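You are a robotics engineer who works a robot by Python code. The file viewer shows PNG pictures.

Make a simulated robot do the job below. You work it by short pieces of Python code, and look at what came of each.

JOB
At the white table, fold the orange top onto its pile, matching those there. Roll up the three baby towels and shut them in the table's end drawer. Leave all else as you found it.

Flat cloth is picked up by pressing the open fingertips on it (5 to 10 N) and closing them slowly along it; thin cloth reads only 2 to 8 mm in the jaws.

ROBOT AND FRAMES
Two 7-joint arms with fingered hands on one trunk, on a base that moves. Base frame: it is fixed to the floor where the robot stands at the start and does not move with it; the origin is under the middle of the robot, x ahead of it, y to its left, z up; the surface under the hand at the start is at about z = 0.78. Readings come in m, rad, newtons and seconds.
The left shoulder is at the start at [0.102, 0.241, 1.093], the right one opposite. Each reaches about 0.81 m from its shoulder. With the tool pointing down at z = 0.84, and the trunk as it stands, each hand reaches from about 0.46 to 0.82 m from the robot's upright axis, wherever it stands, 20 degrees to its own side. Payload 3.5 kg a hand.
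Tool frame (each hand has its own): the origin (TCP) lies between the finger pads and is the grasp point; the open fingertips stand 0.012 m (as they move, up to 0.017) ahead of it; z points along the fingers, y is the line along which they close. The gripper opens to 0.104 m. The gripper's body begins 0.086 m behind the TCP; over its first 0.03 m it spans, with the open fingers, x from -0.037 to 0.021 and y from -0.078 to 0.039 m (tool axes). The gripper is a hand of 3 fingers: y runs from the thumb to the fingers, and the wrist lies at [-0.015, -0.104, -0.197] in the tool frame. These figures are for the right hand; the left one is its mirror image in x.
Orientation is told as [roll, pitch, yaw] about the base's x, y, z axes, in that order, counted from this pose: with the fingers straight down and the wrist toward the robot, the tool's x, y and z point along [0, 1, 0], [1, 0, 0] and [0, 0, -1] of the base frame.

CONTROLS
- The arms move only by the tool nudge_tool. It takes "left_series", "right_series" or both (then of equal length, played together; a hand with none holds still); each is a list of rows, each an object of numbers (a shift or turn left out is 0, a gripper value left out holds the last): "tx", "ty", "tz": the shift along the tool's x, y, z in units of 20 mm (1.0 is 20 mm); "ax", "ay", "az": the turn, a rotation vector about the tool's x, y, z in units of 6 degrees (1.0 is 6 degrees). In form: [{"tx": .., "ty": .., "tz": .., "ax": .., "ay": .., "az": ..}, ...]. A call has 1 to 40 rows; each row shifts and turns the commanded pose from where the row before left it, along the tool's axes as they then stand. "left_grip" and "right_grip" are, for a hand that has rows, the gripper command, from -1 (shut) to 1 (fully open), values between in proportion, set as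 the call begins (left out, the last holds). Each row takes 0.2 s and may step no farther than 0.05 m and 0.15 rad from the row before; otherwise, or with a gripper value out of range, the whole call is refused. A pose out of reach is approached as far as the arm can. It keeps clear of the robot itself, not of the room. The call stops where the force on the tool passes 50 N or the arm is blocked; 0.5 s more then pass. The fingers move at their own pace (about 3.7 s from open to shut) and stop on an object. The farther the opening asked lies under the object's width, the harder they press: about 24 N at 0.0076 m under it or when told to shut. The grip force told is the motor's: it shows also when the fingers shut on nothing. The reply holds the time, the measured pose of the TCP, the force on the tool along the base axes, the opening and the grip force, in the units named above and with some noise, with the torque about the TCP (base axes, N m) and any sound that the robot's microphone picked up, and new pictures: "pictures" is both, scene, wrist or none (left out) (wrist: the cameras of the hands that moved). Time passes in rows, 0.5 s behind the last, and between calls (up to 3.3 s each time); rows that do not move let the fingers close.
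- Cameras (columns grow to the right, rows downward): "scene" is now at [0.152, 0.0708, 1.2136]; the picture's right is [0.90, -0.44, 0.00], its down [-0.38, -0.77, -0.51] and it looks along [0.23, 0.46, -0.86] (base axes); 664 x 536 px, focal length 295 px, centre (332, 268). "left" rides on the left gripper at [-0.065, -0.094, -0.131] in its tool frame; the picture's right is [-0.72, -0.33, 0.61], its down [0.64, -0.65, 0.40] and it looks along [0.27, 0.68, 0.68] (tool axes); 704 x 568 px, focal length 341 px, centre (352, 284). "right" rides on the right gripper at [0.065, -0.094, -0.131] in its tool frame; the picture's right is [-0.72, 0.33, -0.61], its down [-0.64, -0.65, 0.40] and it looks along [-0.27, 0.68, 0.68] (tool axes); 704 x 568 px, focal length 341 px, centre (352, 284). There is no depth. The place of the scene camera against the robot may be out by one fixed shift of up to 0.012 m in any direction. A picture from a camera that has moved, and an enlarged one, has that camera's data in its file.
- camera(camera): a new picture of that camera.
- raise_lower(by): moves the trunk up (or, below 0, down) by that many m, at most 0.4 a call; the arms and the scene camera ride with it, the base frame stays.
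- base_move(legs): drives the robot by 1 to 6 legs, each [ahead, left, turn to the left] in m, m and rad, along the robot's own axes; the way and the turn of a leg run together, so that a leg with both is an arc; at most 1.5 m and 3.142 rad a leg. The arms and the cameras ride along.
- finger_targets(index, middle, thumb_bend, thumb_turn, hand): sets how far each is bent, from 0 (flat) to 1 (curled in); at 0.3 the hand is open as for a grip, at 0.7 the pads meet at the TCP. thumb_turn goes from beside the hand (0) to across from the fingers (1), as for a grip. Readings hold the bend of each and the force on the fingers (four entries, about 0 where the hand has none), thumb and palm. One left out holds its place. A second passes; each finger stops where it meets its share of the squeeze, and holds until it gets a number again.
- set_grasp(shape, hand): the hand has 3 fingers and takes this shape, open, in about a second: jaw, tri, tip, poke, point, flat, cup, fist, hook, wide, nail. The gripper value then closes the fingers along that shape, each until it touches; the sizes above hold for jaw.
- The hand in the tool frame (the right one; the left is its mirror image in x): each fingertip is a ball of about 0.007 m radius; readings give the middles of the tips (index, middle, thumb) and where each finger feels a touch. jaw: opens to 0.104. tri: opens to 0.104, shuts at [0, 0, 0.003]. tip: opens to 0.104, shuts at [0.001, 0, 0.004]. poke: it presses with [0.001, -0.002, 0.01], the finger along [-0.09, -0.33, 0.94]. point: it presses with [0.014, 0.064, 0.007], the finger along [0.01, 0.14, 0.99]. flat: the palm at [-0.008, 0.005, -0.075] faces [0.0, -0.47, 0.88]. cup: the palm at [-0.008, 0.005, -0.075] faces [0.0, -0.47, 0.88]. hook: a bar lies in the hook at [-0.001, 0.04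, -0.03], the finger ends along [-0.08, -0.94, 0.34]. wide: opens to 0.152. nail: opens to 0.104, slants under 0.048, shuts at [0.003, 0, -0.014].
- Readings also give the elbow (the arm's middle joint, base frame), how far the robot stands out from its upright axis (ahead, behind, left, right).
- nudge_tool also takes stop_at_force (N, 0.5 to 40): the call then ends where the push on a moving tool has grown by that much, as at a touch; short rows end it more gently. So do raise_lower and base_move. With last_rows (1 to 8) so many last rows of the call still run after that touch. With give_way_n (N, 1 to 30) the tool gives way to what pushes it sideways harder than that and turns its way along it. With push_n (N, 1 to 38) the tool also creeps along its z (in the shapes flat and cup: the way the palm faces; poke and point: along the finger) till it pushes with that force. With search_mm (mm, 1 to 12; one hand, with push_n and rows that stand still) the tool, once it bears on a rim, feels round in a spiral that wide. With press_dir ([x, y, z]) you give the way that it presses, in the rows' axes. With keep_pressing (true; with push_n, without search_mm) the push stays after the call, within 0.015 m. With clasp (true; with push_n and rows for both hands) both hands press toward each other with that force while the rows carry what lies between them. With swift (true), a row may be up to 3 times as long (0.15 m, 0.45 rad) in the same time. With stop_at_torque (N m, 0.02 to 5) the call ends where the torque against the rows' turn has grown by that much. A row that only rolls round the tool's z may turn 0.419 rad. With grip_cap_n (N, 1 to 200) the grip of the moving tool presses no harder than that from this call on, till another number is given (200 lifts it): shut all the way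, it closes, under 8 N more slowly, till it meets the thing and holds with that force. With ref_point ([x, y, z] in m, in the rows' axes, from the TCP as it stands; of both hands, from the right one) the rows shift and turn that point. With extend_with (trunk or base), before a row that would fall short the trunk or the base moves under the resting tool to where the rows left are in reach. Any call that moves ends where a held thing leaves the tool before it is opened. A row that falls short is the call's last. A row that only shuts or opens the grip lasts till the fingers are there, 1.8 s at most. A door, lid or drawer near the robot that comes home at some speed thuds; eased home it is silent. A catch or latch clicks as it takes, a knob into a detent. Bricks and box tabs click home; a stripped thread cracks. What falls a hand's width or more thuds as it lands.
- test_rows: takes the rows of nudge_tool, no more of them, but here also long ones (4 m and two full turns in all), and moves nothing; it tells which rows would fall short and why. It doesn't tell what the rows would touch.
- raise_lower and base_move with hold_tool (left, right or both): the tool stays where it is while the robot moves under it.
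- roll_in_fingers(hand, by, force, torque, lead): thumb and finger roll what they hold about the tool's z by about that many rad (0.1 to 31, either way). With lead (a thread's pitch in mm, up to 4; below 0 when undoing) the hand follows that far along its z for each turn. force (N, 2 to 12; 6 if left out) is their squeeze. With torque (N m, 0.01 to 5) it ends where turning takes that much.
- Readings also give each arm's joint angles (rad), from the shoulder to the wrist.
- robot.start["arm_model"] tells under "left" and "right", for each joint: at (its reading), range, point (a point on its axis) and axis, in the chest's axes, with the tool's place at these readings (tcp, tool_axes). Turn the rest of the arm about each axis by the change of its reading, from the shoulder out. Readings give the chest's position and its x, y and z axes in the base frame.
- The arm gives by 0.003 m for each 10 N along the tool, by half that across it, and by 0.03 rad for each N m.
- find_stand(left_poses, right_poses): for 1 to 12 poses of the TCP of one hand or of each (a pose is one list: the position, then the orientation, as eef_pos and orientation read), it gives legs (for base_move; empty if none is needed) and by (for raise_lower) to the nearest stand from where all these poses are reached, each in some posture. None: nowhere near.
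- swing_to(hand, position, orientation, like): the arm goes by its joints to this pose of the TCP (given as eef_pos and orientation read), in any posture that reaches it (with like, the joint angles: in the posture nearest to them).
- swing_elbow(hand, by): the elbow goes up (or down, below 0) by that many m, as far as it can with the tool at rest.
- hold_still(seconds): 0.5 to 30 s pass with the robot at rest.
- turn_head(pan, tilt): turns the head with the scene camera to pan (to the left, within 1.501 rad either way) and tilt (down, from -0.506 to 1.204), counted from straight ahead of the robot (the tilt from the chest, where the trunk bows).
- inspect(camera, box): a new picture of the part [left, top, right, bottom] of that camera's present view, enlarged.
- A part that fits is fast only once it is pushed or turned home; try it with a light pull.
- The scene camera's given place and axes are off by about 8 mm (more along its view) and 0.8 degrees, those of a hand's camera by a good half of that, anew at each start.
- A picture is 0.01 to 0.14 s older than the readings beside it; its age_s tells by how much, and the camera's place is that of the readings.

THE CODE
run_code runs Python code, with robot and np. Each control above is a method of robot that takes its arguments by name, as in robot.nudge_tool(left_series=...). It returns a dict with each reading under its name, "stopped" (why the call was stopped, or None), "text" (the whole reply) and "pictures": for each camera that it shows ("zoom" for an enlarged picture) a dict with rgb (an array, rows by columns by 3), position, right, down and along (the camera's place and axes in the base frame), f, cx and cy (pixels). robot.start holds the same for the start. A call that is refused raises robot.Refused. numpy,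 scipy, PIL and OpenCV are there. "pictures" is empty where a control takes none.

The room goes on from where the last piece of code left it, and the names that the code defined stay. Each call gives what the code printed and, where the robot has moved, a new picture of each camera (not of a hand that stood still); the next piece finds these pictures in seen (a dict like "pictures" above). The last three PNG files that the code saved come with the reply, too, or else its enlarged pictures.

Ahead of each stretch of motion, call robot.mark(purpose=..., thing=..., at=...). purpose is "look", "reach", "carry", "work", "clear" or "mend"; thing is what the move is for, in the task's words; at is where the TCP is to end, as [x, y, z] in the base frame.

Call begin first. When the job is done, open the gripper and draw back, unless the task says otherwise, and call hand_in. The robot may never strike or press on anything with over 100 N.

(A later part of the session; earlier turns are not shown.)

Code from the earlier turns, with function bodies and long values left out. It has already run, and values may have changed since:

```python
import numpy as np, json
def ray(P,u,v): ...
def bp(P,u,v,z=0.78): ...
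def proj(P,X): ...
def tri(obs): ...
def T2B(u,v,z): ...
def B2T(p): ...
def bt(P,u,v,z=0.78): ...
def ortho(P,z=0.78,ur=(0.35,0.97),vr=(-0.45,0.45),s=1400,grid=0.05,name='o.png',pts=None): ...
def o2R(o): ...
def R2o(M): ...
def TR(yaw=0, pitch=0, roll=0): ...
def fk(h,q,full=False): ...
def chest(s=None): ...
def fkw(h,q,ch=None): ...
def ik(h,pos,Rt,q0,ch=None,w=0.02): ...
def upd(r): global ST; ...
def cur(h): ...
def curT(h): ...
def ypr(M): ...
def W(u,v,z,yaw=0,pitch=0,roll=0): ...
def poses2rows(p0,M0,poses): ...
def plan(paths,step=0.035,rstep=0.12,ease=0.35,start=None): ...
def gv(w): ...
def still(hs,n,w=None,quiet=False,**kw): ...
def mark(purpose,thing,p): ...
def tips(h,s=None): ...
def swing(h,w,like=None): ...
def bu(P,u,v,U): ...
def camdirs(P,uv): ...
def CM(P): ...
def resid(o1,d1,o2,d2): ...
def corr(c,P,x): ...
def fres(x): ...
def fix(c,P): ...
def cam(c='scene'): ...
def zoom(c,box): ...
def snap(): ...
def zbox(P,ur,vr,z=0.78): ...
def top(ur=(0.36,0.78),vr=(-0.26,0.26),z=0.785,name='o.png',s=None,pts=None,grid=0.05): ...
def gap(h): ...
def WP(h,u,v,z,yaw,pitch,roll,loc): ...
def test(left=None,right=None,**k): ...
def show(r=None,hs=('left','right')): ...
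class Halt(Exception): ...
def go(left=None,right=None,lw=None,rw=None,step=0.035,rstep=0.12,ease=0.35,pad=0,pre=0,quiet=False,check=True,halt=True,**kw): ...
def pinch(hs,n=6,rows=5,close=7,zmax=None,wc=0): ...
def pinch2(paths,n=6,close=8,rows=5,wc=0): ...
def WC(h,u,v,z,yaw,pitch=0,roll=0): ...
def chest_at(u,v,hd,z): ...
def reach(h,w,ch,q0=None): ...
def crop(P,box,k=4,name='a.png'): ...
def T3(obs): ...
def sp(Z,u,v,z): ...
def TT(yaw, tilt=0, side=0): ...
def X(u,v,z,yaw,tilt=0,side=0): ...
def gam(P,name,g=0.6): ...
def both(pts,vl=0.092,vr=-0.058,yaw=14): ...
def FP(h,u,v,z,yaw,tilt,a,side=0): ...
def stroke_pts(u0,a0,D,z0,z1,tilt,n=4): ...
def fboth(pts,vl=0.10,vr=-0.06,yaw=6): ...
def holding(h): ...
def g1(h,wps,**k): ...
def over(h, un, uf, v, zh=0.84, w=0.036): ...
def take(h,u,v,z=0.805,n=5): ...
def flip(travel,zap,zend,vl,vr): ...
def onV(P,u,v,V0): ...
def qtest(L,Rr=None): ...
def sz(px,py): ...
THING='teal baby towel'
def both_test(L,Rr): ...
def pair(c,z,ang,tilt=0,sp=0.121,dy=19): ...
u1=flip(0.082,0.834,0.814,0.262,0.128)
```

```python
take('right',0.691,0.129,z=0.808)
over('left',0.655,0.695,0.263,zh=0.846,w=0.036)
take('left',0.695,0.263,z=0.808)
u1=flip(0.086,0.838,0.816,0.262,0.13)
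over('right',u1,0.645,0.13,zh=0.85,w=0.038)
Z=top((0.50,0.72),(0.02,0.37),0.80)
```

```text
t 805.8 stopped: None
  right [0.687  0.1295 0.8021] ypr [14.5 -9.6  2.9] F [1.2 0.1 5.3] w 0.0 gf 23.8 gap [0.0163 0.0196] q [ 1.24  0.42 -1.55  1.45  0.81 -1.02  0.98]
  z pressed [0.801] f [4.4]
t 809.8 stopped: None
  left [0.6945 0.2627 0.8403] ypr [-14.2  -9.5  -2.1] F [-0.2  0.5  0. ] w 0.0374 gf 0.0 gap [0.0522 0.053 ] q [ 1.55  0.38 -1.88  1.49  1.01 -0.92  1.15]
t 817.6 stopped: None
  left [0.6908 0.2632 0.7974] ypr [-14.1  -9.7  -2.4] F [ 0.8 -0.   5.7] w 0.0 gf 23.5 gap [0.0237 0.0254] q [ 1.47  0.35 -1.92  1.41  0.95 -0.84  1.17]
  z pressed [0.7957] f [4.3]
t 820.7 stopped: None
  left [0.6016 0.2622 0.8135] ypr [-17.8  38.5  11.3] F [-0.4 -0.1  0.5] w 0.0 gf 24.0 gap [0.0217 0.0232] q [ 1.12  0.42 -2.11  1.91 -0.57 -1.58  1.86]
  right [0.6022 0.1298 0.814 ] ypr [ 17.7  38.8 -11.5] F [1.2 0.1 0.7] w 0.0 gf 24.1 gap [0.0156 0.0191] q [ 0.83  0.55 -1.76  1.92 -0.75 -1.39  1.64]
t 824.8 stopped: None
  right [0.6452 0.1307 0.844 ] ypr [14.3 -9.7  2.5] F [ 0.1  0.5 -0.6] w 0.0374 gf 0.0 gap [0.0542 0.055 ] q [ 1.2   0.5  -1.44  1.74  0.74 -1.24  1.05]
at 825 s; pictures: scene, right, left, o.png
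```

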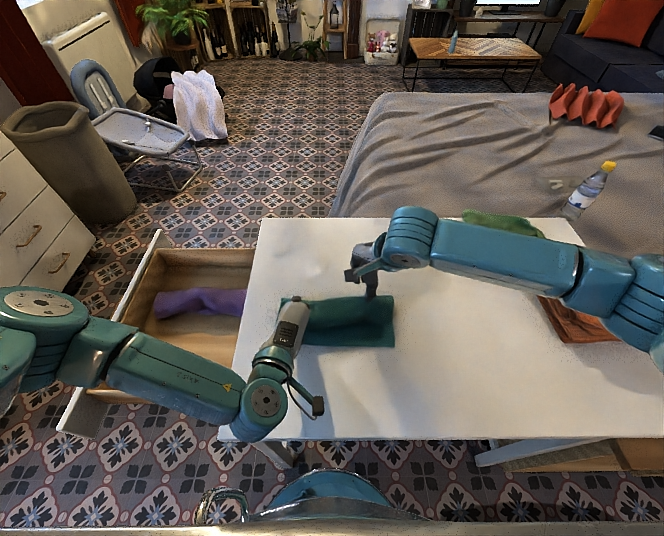

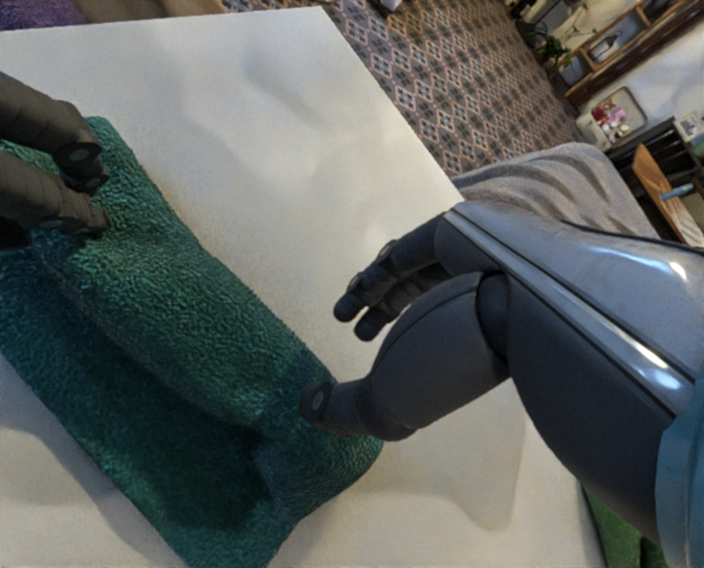

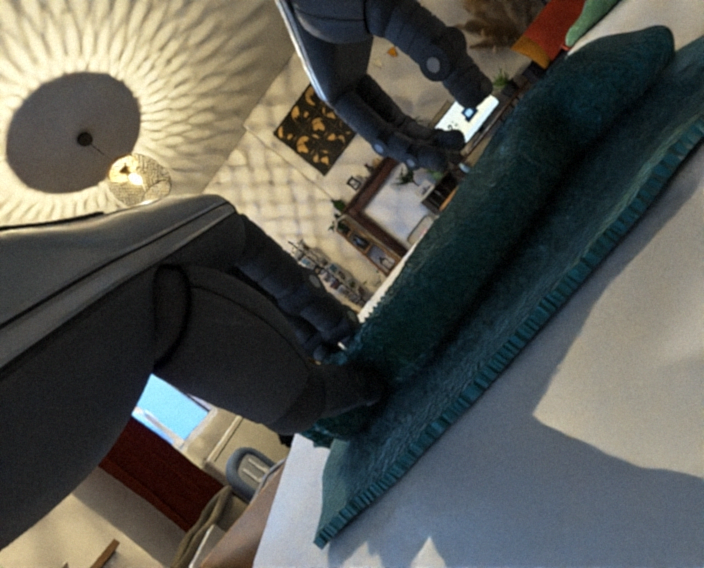

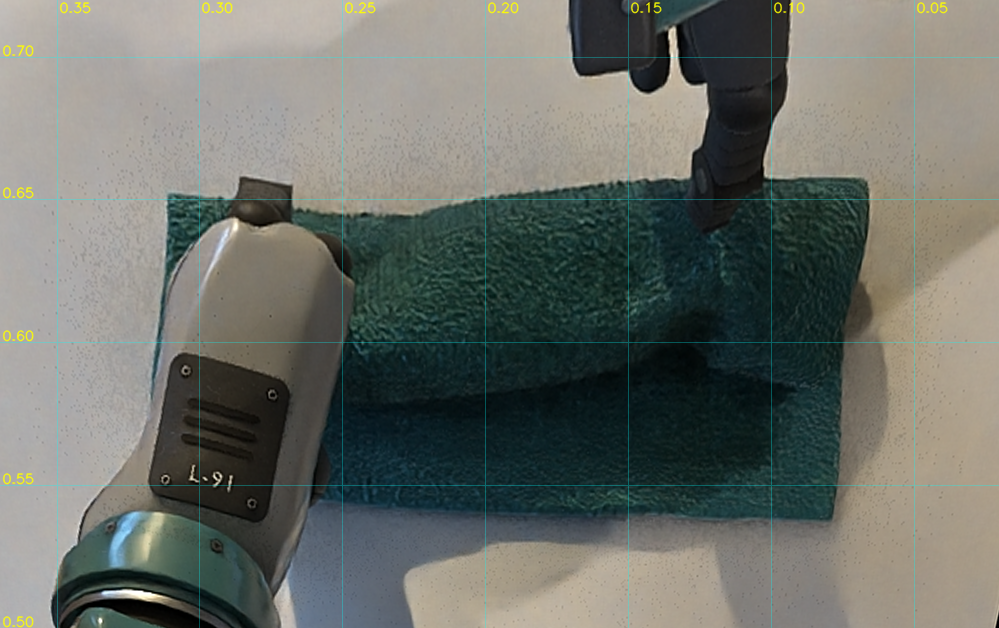

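```python
take('right',0.648,0.13,z=0.809)
over('left',0.602,0.64,0.263,zh=0.85,w=0.038)
take('left',0.64,0.263,z=0.809)
u1=flip(0.094,0.842,0.817,0.262,0.13)
Z=top((0.46,0.68),(0.02,0.37),0.80)
```

```text
t 832.9 stopped: None
  right [0.6446 0.1294 0.8042] ypr [14.2 -9.8  2. ] F [ 1.2 -0.4  5.9] w 0.0 gf 23.7 gap [0.0198 0.0201] q [ 1.15  0.48 -1.48  1.66  0.68 -1.16  1.05]
  z pressed [0.8033] f [5.2]
t 836.7 stopped: None
  left [0.6404 0.2627 0.8436] ypr [-14.3  -9.7  -2.6] F [-0.2  0.8 -0.5] w 0.0391 gf 0.1 gap [0.0523 0.0541] q [ 1.48  0.48 -1.8   1.74  0.86 -1.06  1.28]
t 844.6 stopped: None
  left [0.636  0.2631 0.8001] ypr [-14.2  -9.8  -2.1] F [1.5 1.1 5.1] w 0.0 gf 24.1 gap [0.0181 0.0207] q [ 1.39  0.44 -1.82  1.67  0.76 -1.01  1.3 ]
  z pressed [0.7996] f [4.]
t 848.1 stopped: None
  left [0.5453 0.2627 0.8144] ypr [-17.7  38.7  11.2] F [0.2 0.1 0.6] w 0.0 gf 24.3 gap [0.0174 0.0197] q [ 0.97  0.45 -2.08  2.02 -0.71 -1.68  1.76]
  right [0.5449 0.1298 0.8147] ypr [ 17.9  38.7 -11.4] F [1.5 0.4 1.3] w 0.0 gf 23.7 gap [0.0192 0.0198] q [ 0.72  0.57 -1.79  2.03 -0.87 -1.49  1.58]
at 848 s; pictures: scene, right, left, o.png
```

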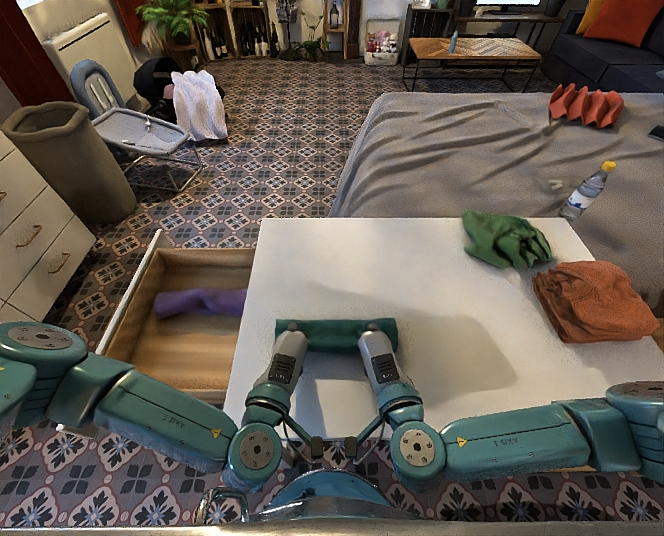

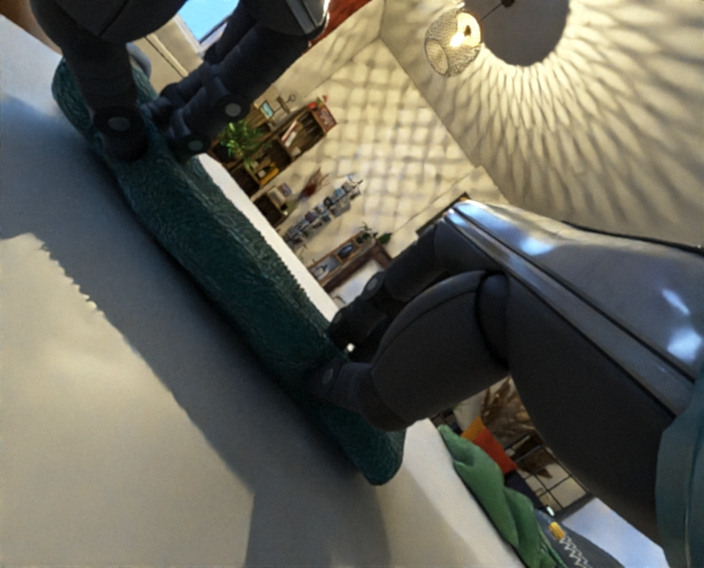

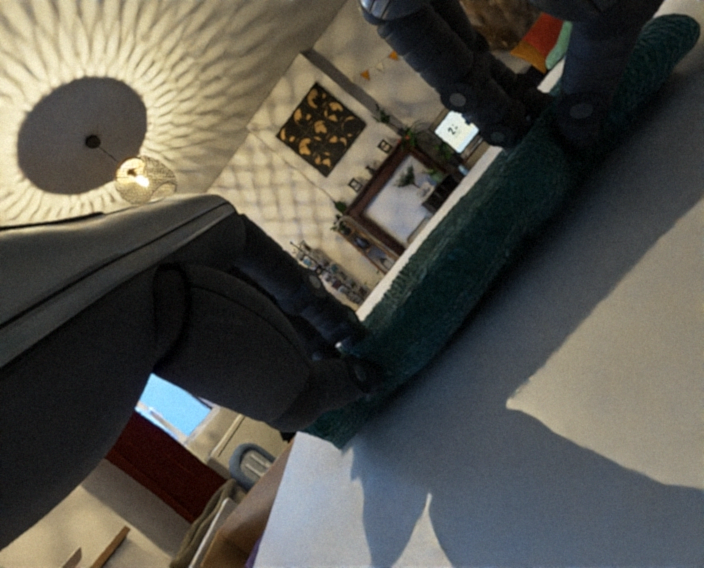

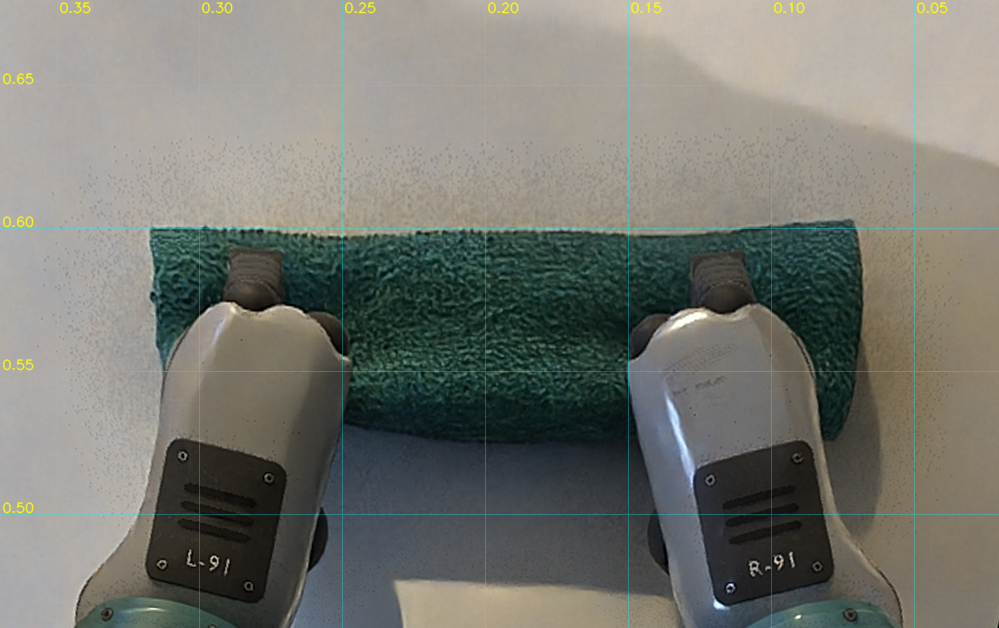

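```python
mark('clear',THING,(0.563,0.194,0.85))
still(['left','right'],4,w=0.038,quiet=True)
go([X(0.537,0.262,0.838,-14,33),X(0.548,0.24,0.862,-9,16),X(0.563,0.194,0.856,-3,0)],[X(0.537,0.128,0.838,14,33),X(0.55,0.07,0.885,18,14),X(0.575,-0.07,0.915,28,-3)],step=0.025,halt=False,lw=0.08)
gam(zoom('right',(0,100,260,310)),'a.png',0.5)
Z=top((0.46,0.68),(0.02,0.37),0.80)
```

```text
t 852.6 stopped: None
  left [0.5622 0.1932 0.8558] ypr [-3.  -0.   0.1] F [-0.1  1.2 -0.2] w 0.0792 gf 0.1 gap [0.0942 0.0942] q [ 1.09  0.27 -1.53  1.98  0.34 -1.69  1.54]
  right [ 0.5754 -0.0699  0.9151] ypr [27.8 -2.3  1.6] F [ 0.5  0.6 -1.4] w 0.0388 gf 0.0 gap [0.0542 0.0547] q [ 1.27  1.34 -1.44  2.2   1.05 -0.84  0.53]
at 853 s; pictures: scene, right, left, a.png, o.png
```

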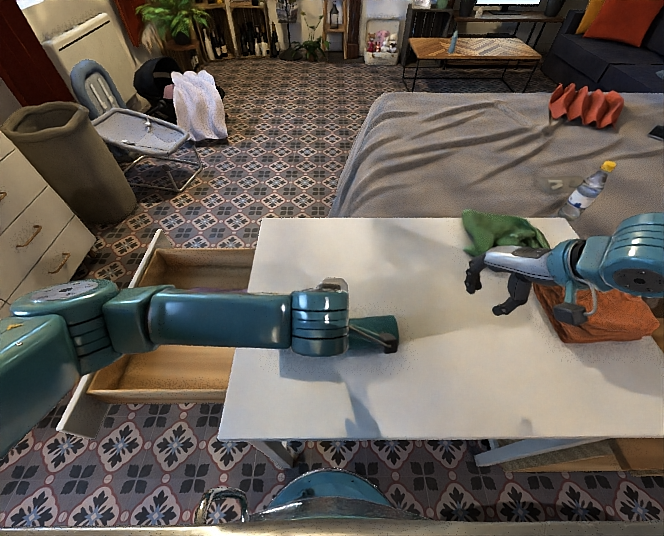

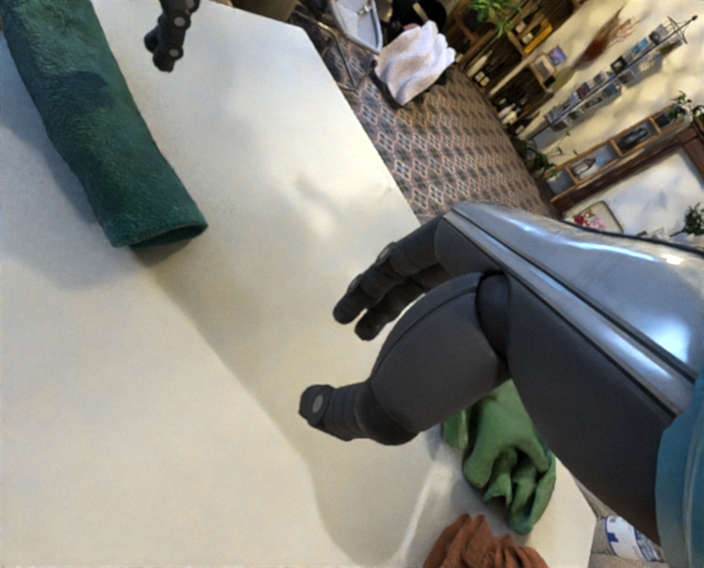

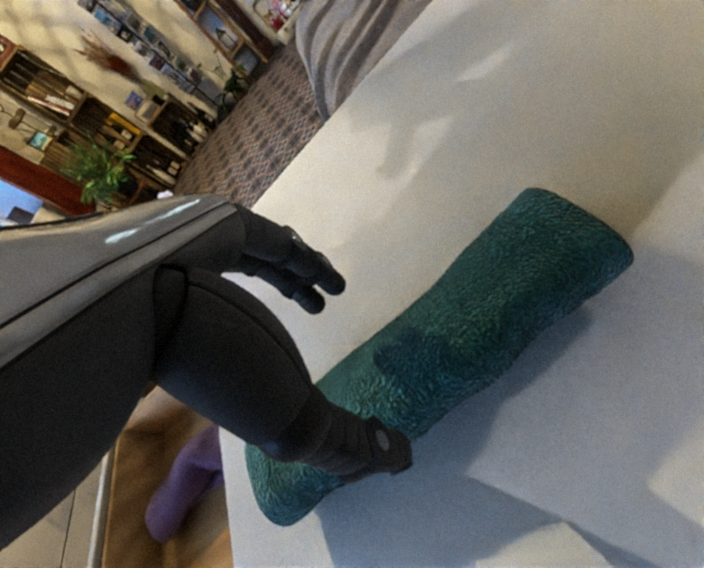

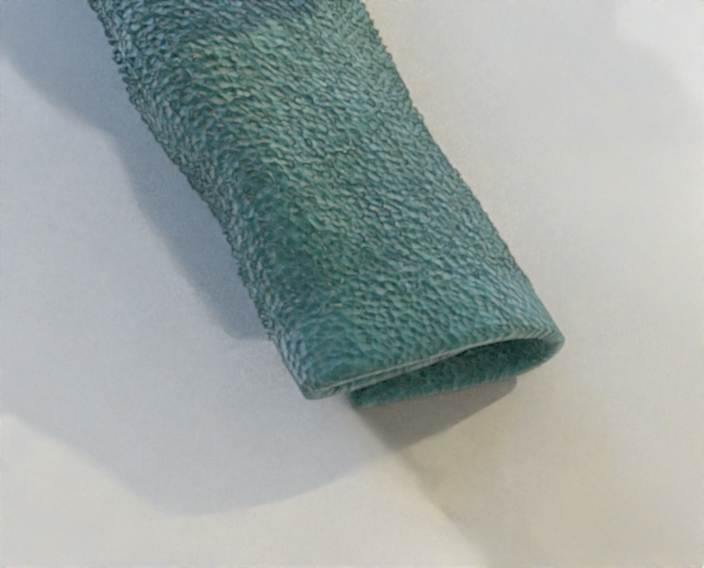

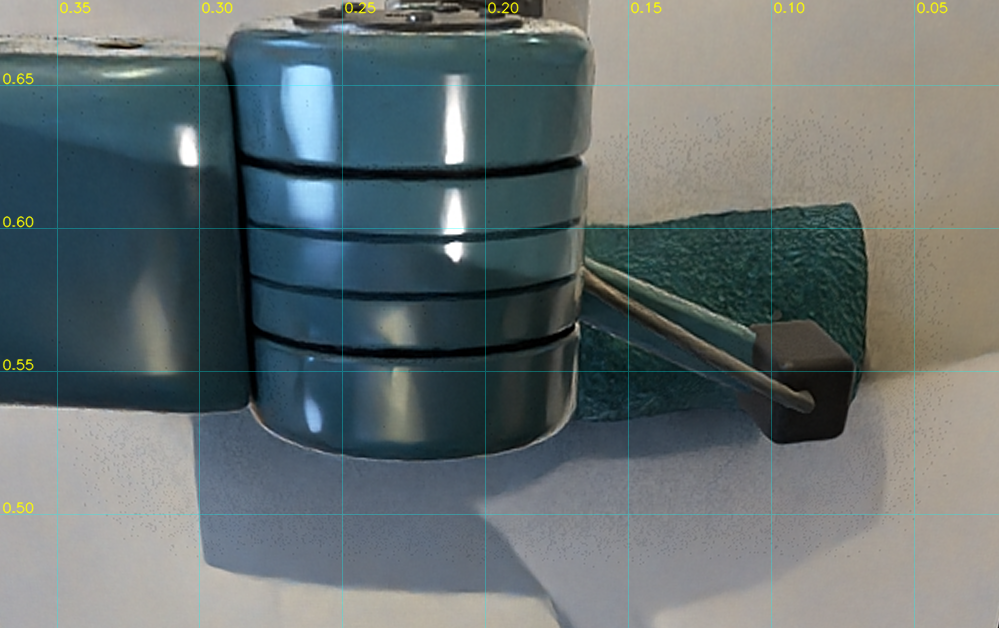

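```python
mark('reach',THING,(0.565,0.194,0.806))
go([X(0.565,0.194,0.806,-2,0)],None,step=0.012,quiet=True)
still(['left'],14,w=0)
if holding('left'):
    mark('carry',THING,(0.61,0.53,0.80))
    go([X(0.566,0.20,0.85,-2,0),X(0.575,0.30,0.895,-1,0),X(0.59,0.48,0.89,0,0),X(0.605,0.53,0.85,0,2),X(0.608,0.53,0.81,0,3)],None,step=0.028)
    gam(zoom('scene',(70,220,280,400)),'a.png',0.7)
```

```text
t 860.0 stopped: None
  left [0.5657 0.1952 0.8062] ypr [-1.9 -0.   0.2] F [0.5 1.1 0.7] w 0.0 gf 24.4 gap [0.0218 0.0253] q [ 1.03  0.26 -1.6   1.86  0.26 -1.58  1.57]
t 864.0 stopped: None
  left [0.609  0.5295 0.8083] ypr [ 0.   2.9 -0.2] F [ 0.5  0.8 -0.7] w 0.0 gf 24.2 gap [0.0218 0.0253] q [ 0.96  1.24 -1.45  2.    0.35 -0.8   1.28]
at 865 s; pictures: scene, left, a.png
```

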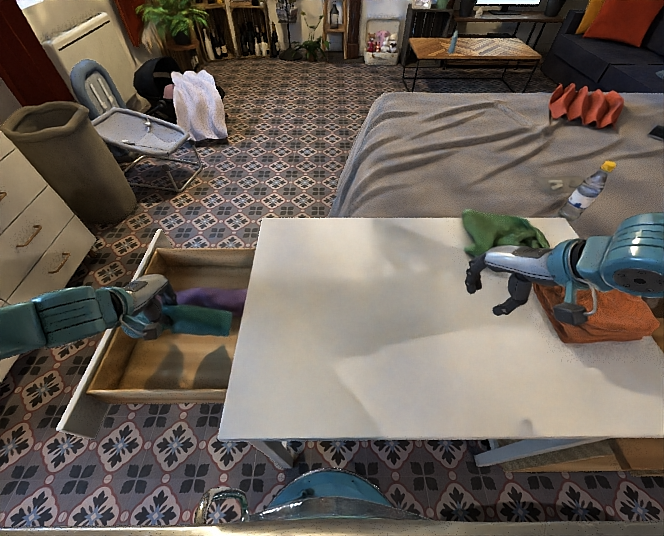

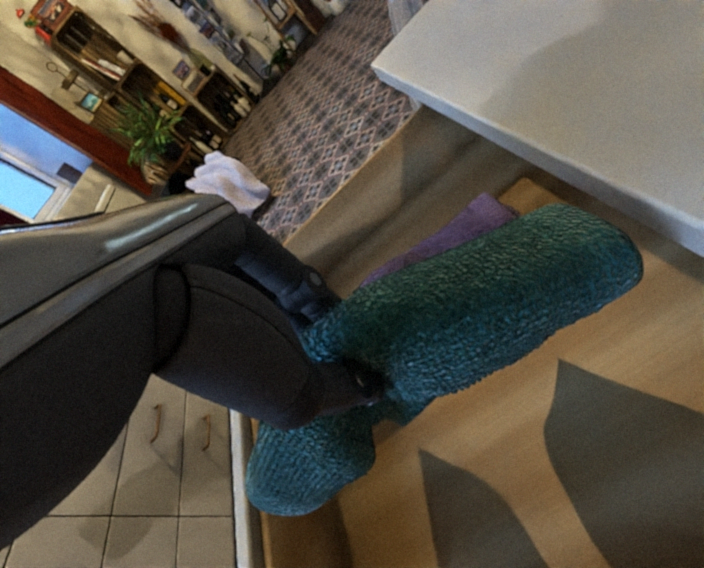

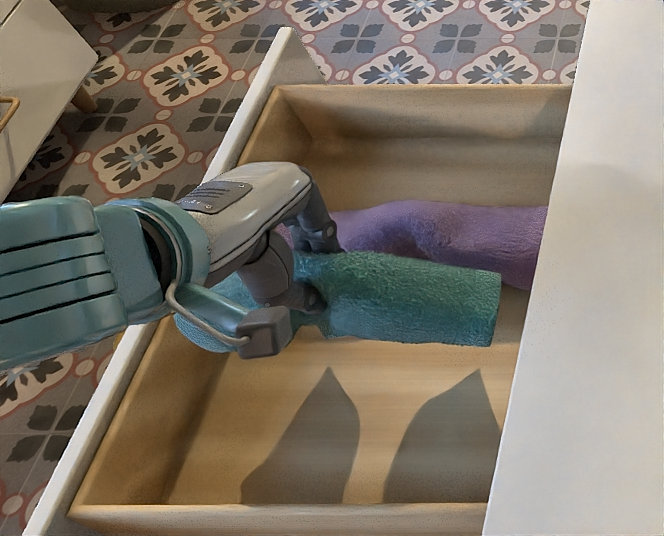

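```python
mark('carry',THING,(0.632,0.527,0.706))
go([X(0.615,0.528,0.76,0,3),X(0.624,0.527,0.725,0,2)],None,step=0.015,quiet=True)
go([X(0.632,0.527,0.706,0,0)],None,step=0.008,stop_at_force=5)
mark('clear',THING,(0.60,0.42,0.90))
still(['left'],10,w=0.066,quiet=True)
go([X(0.631,0.527,0.78,0,0),X(0.62,0.50,0.865,-6,0),X(0.60,0.37,0.91,-20,0)],None,step=0.03,halt=False)
gam(zoom('scene',(90,230,280,400)),'a.png',0.7)
```

```text
t 868.7 stopped: None
  left [0.6322 0.5273 0.7068] ypr [-0.1 -0.1  0.3] F [0.1 0.  0.3] w 0.0 gf 24.2 gap [0.0218 0.0253] q [ 0.86  0.99 -1.47  1.6   0.29 -0.64  1.28]
t 874.4 stopped: None
  left [0.5992 0.3703 0.91  ] ypr [-20.   -0.1  -0.2] F [-0.9  0.5  0.1] w 0.068 gf 0.1 gap [0.0814 0.0821] q [ 1.27  0.98 -1.46  2.22  0.7  -1.14  1.03]
at 874 s; pictures: scene, left, a.png
```

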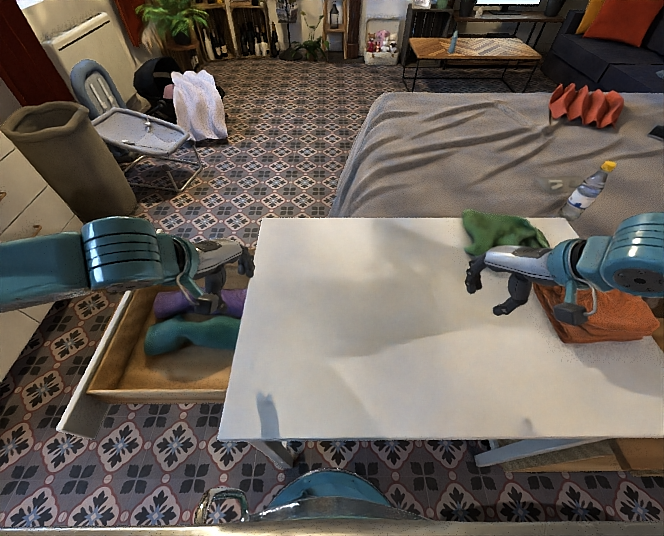

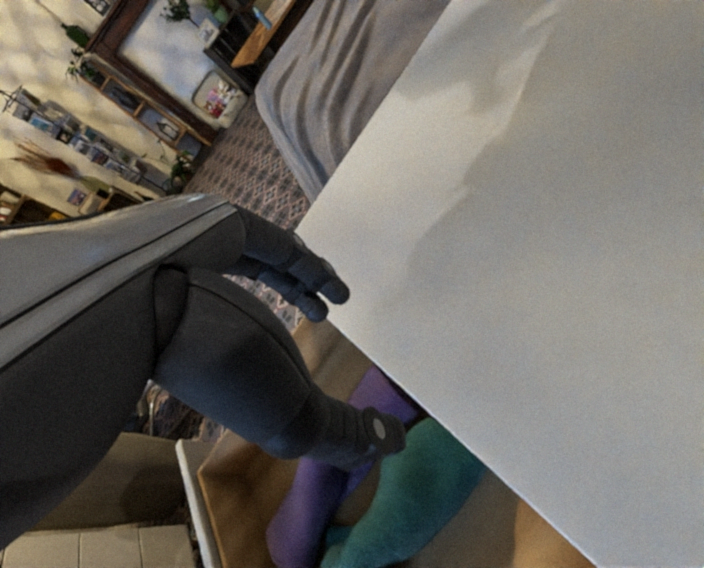

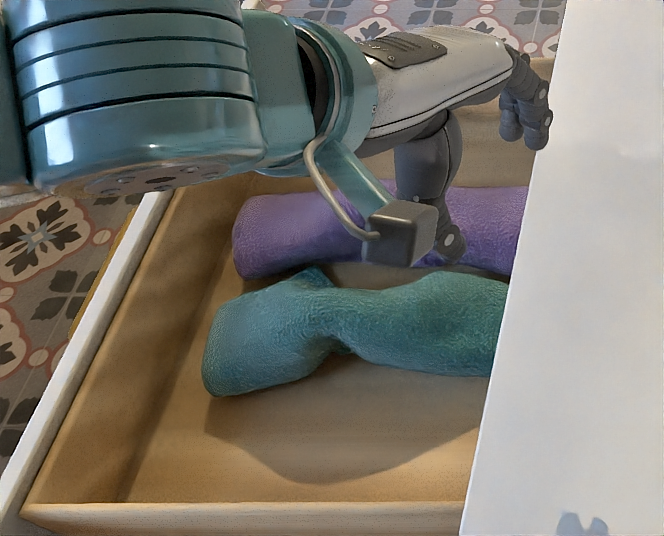

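```python
THING='green baby towel'
ZS=zoom('scene',(450,195,570,292));gam(ZS,'a.png',0.7)
ZR=zoom('right',(410,370,620,540));gam(ZR,'b.png',0.7)
ZL=zoom('left',(400,0,704,245));gam(ZL,'c.png',0.7)
```

```text
at 874 s; pictures: a.png, b.png, c.png
```

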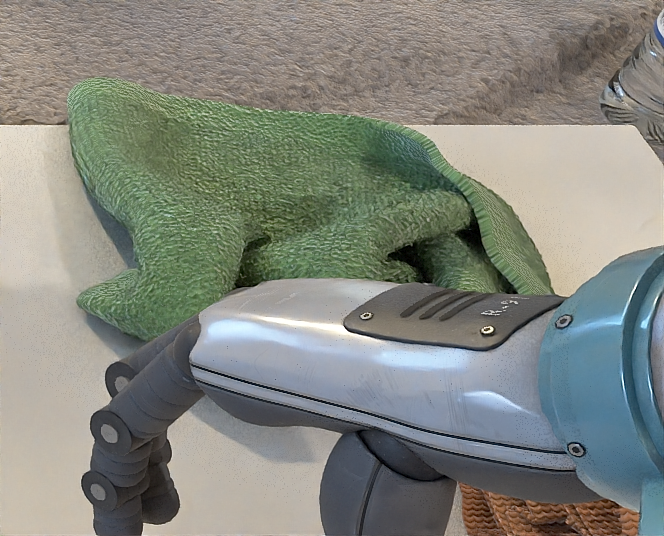

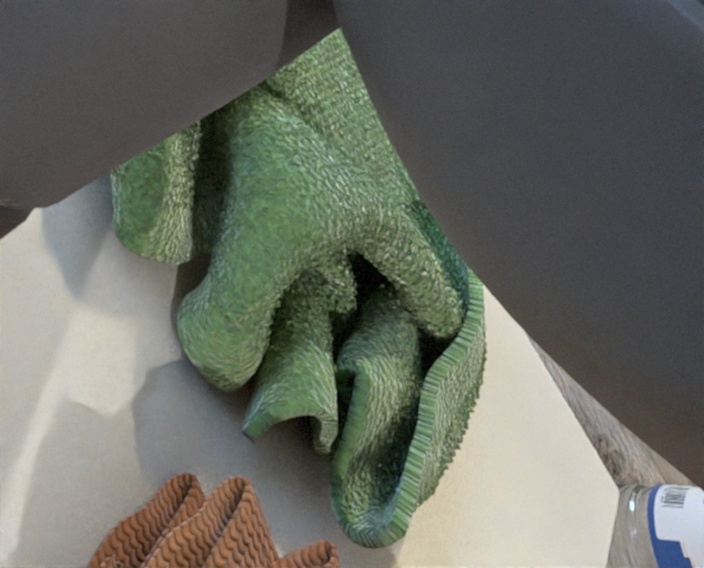

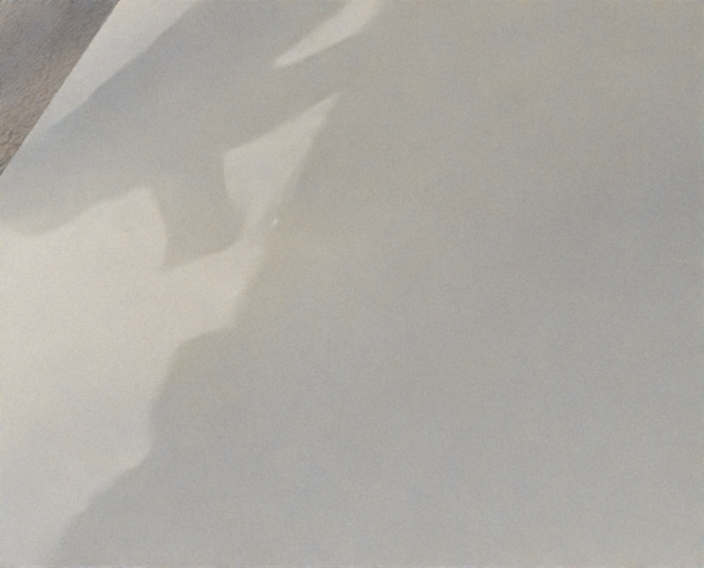

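```python
ZR0=ZR
print(bt(ZR0,245,432,0.79).round(3))
mark('reach',THING,(0.575,-0.27,0.915))
r=upd(robot.base_move(legs=[[0,-0.21,0]]));print(r['stopped'],B2T(np.r_[r['robot x, y, heading'][:2],0]).round(3),r['robot x, y, heading'][2])
ZS=top((0.68,0.96),(-0.40,-0.10),0.80);gam(ZS,'a.png',0.7)
ZR=zoom('right',zbox(cam('right'),(0.72,0.90),(-0.36,-0.13),0.80));gam(ZR,'b.png',0.7)
```

```text
[ 0.742 -0.286  0.79 ]
None [ 0.151 -0.008  0.   ] 0.431
at 876 s; pictures: scene, right, left, o.png, a.png, b.png
```

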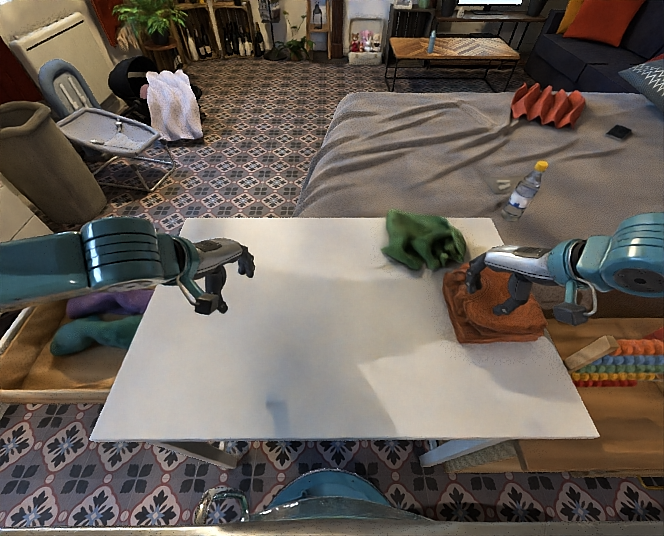

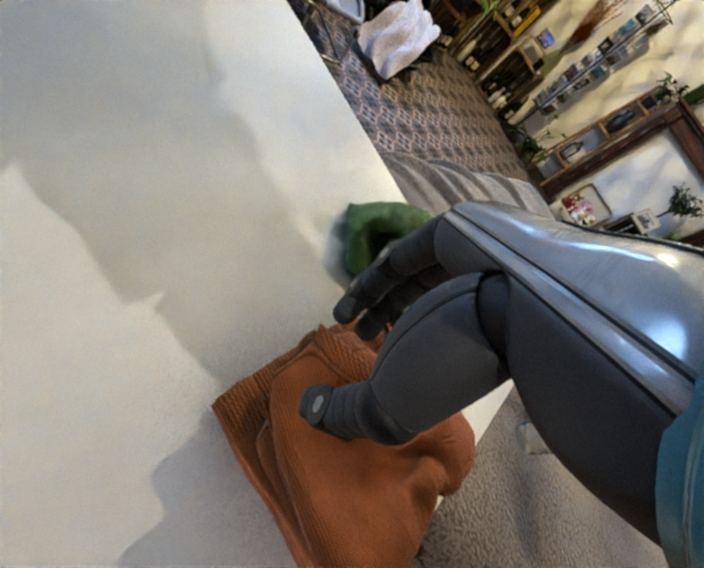

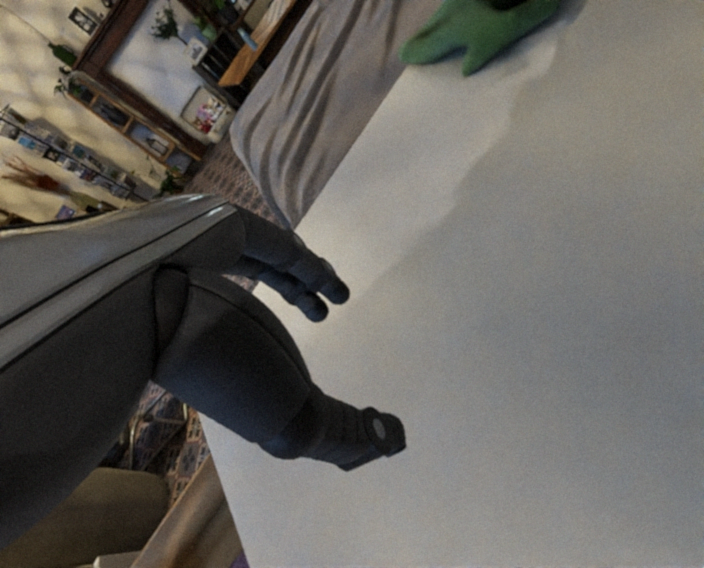

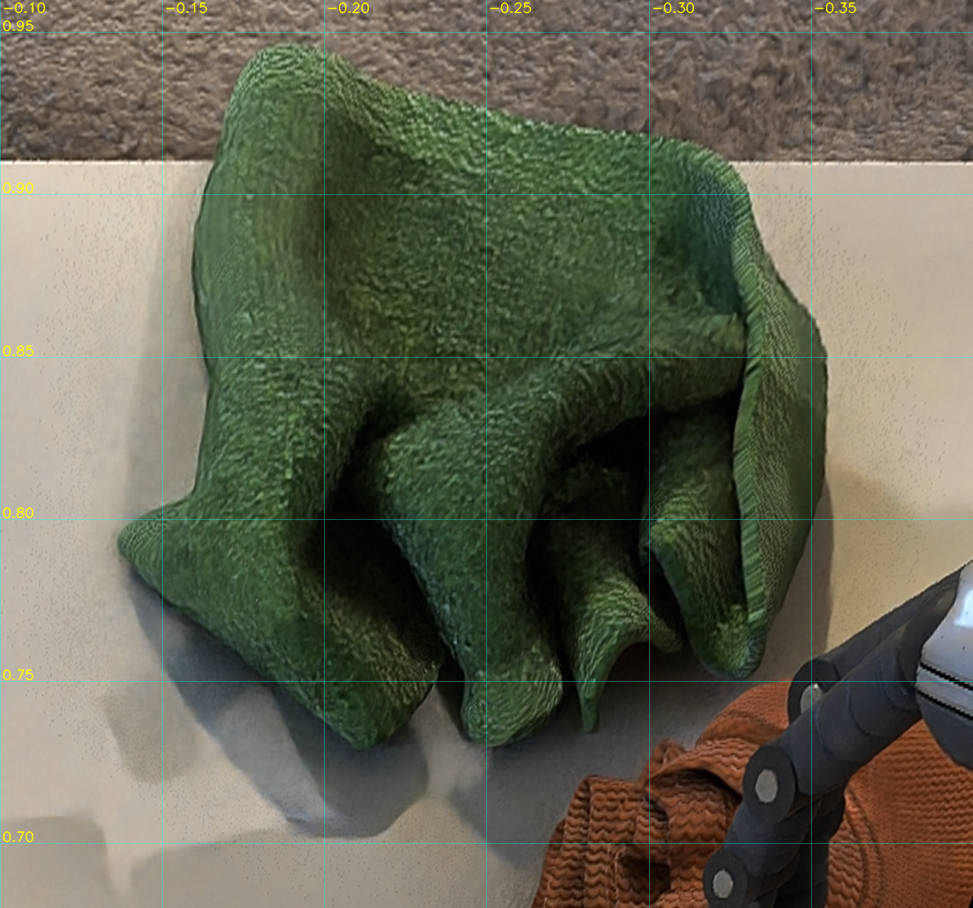

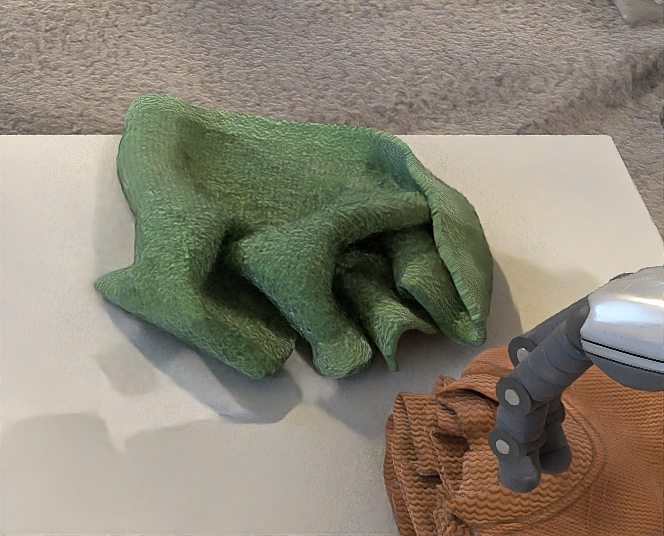

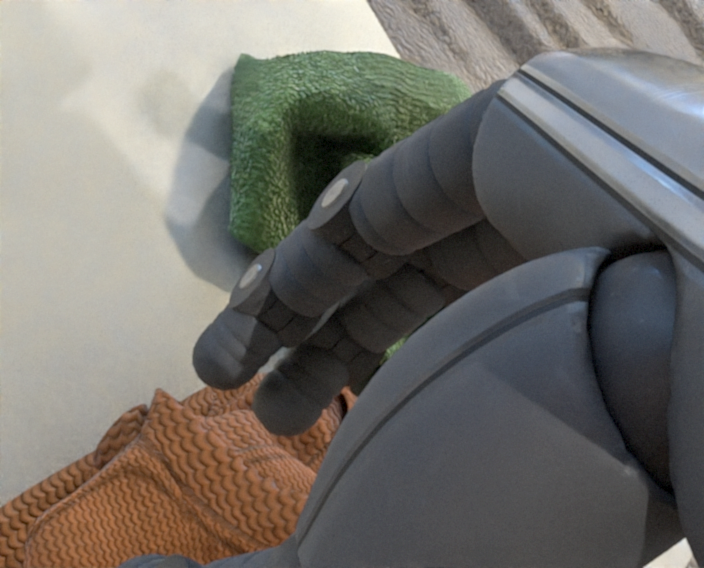

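```python
for n,a,b in [('tip',(393,371),(246,436)),('arch',(404,325),(312,413)),('arch foot',(436,334),(328,453)),('hem bend',(481,340),(372,545)),('hem inner',(399,290),(352,368)),('left fold',(335,375),(225,388)),('left fold top',(335,340),(232,325)),('bulge',(428,205),(455,325))]:
    print(n,end=' ');T3([(ZS,*a),(ZR0,*b)])
# points along the standing hem by the epipolar match
hemR=np.array([(400,525),(412,475),(425,410),(437,375),(465,335),(475,295)]);hr=np.vstack([np.linspace(hemR[i],hemR[i+1],12) for i in range(5)])
for a in [(474,320),(458,285),(444,255),(438,225),(432,195)]:
    best=min(((np.abs(tri([(ZS,*a),(ZR0,*b)])[1]).sum(),tuple(b)) for b in hr));print(a,np.round(best[1]),end=' ');T3([(ZS,*a),(ZR0,*best[1])])
```

```text
tip [ 0.7412 -0.2856  0.7911] [array([0.5, 0.6]), array([ 0.5, -1.4])]
arch [ 0.7628 -0.2939  0.8013] [array([1.2, 1.5]), array([ 0.9, -3.4])]
arch foot [ 0.7636 -0.3111  0.7959] [array([-1.3, -1.9]), array([-1.1,  3.6])]
hem bend [ 0.7489 -0.3273  0.8069] [array([0.2, 0.2]), array([ 0.2, -0.7])]
hem inner [ 0.7804 -0.2925  0.8097] [array([0.3, 0.2]), array([ 0.1, -0.7])]
left fold [ 0.7062 -0.2389  0.8294] [array([3. , 4.4]), array([ 3.3, -9.4])]
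left fold top [ 0.7578 -0.2589  0.7951] [array([1.6, 1.8]), array([ 1. , -4.1])]
bulge [ 0.8406 -0.3223  0.8121] [array([-0.2, -0.3]), array([-0.1,  0.5])]
(474, 320) [401. 520.] [ 0.7514 -0.32    0.8196] [array([0.2, 0.2]), array([ 0.1, -0.7])]
(458, 285) [417. 451.] [ 0.7777 -0.3198  0.817 ] [array([-0.3, -0.5]), array([-0.2,  0.8])]
(444, 255) [428. 400.] [ 0.8006 -0.3198  0.8146] [array([0.3, 0.2]), array([ 0. , -0.7])]
(438, 225) [447. 360.] [ 0.8244 -0.3235  0.8128] [array([0.2, 0.1]), array([-0. , -0.5])]
(432, 195) [468. 324.] [ 0.8469 -0.3261  0.8131] [array([0.4, 0.2]), array([-0. , -0.8])]
at 876 s; pictures: none, as the robot has not moved
```

```python
PL=cam('left');ZL=zoom('left',(390,0,600,110));gam(ZL,'a.png',0.7)
k=ZL['f']/PL['f'];print(k)
T3([(ZS,95,284),(PL,466,76)]);T3([(ZS,140,97),(PL,402,57)]);T3([(ZS,258,378),(PL,556,12)])
```

```text
3.352199413489736
[ 0.8021 -0.1399  0.789 ] [array([0.7, 2.2]), array([-1.1, -0.3])]
[ 0.9546 -0.185   0.7881] [array([1.7, 3.4]), array([-1.6, -0.2])]
[ 0.7408 -0.2169  0.7868] [array([-0. , -0.2]), array([ 0., -0.])]
at 876 s; pictures: a.png
```

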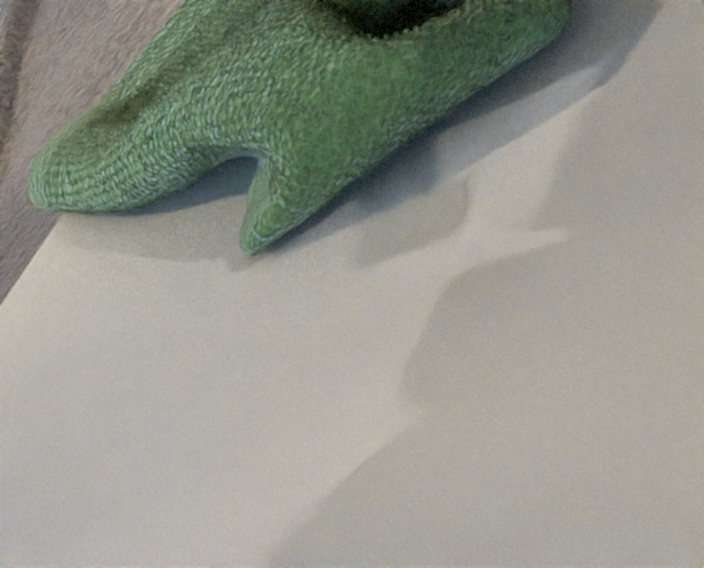

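```python
mark('reach',THING,(0.792,-0.159,0.795))
go(None,[X(0.68,-0.20,0.915,22,0),X(0.785,-0.16,0.87,15,0),X(0.792,-0.159,0.83,14,0),X(0.792,-0.159,0.799,14,0)],rw=0.046,step=0.028,quiet=True)
pinch2({'right':(0,0)},n=5,close=7,rows=3)
```

```text
t 884.4 stopped: None
  right [ 0.7922 -0.1589  0.7932] ypr [14.   0.1  0. ] F [-1.1 -0.2  5.6] w 0.0 gf 23.4 gap [0.0183 0.0253] q [ 1.22  0.4  -1.46  1.06  0.82 -0.73  0.66]
  z pressed [0.7951] f [3.4]
at 884 s; pictures: scene, right
```

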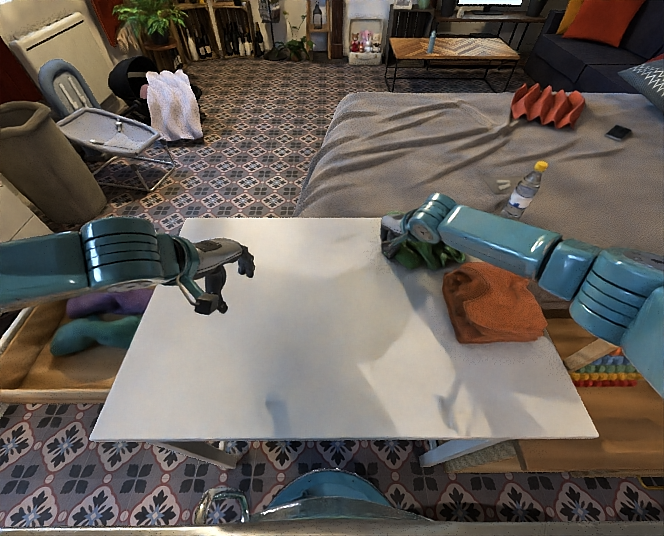

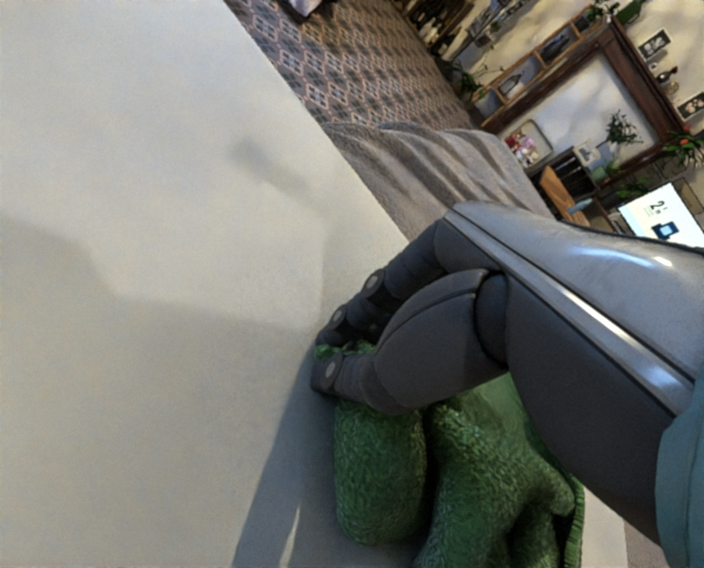

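```python
mark('work',THING,(0.70,0.0,1.10))
go([cur('left'),X(0.59,0.21,0.915,-25,0),X(0.58,0.25,0.92,-30,0),X(0.58,0.26,0.92,-32,0)],[X(0.80,-0.13,0.85,14,2),X(0.805,-0.03,0.94,14,6),X(0.77,0.0,1.04,14,8),X(0.70,0.0,1.10,14,8)],step=0.026)
gam(zoom('scene',(230,110,430,330)),'a.png',0.7)
```

```text
t 888.5 stopped: None
  left [0.5805 0.2595 0.9196] ypr [-32.1   0.2  -0.1] F [-1.9 -0.1  0.1] w 0.068 gf 0.1 gap [0.0814 0.0821] q [ 1.29  1.36 -1.46  2.2   1.08 -0.78  0.42]
  right [ 7.0030e-01 -6.0000e-04  1.0976e+00] ypr [13.9  7.5 -1.7] F [ 0.8  0.7 -1.4] w 0.0 gf 23.8 gap [0.0179 0.0239] q [ 1.67  0.25 -1.3   1.7   0.85 -1.53  1.1 ]
at 889 s; pictures: scene, right, left, a.png
```

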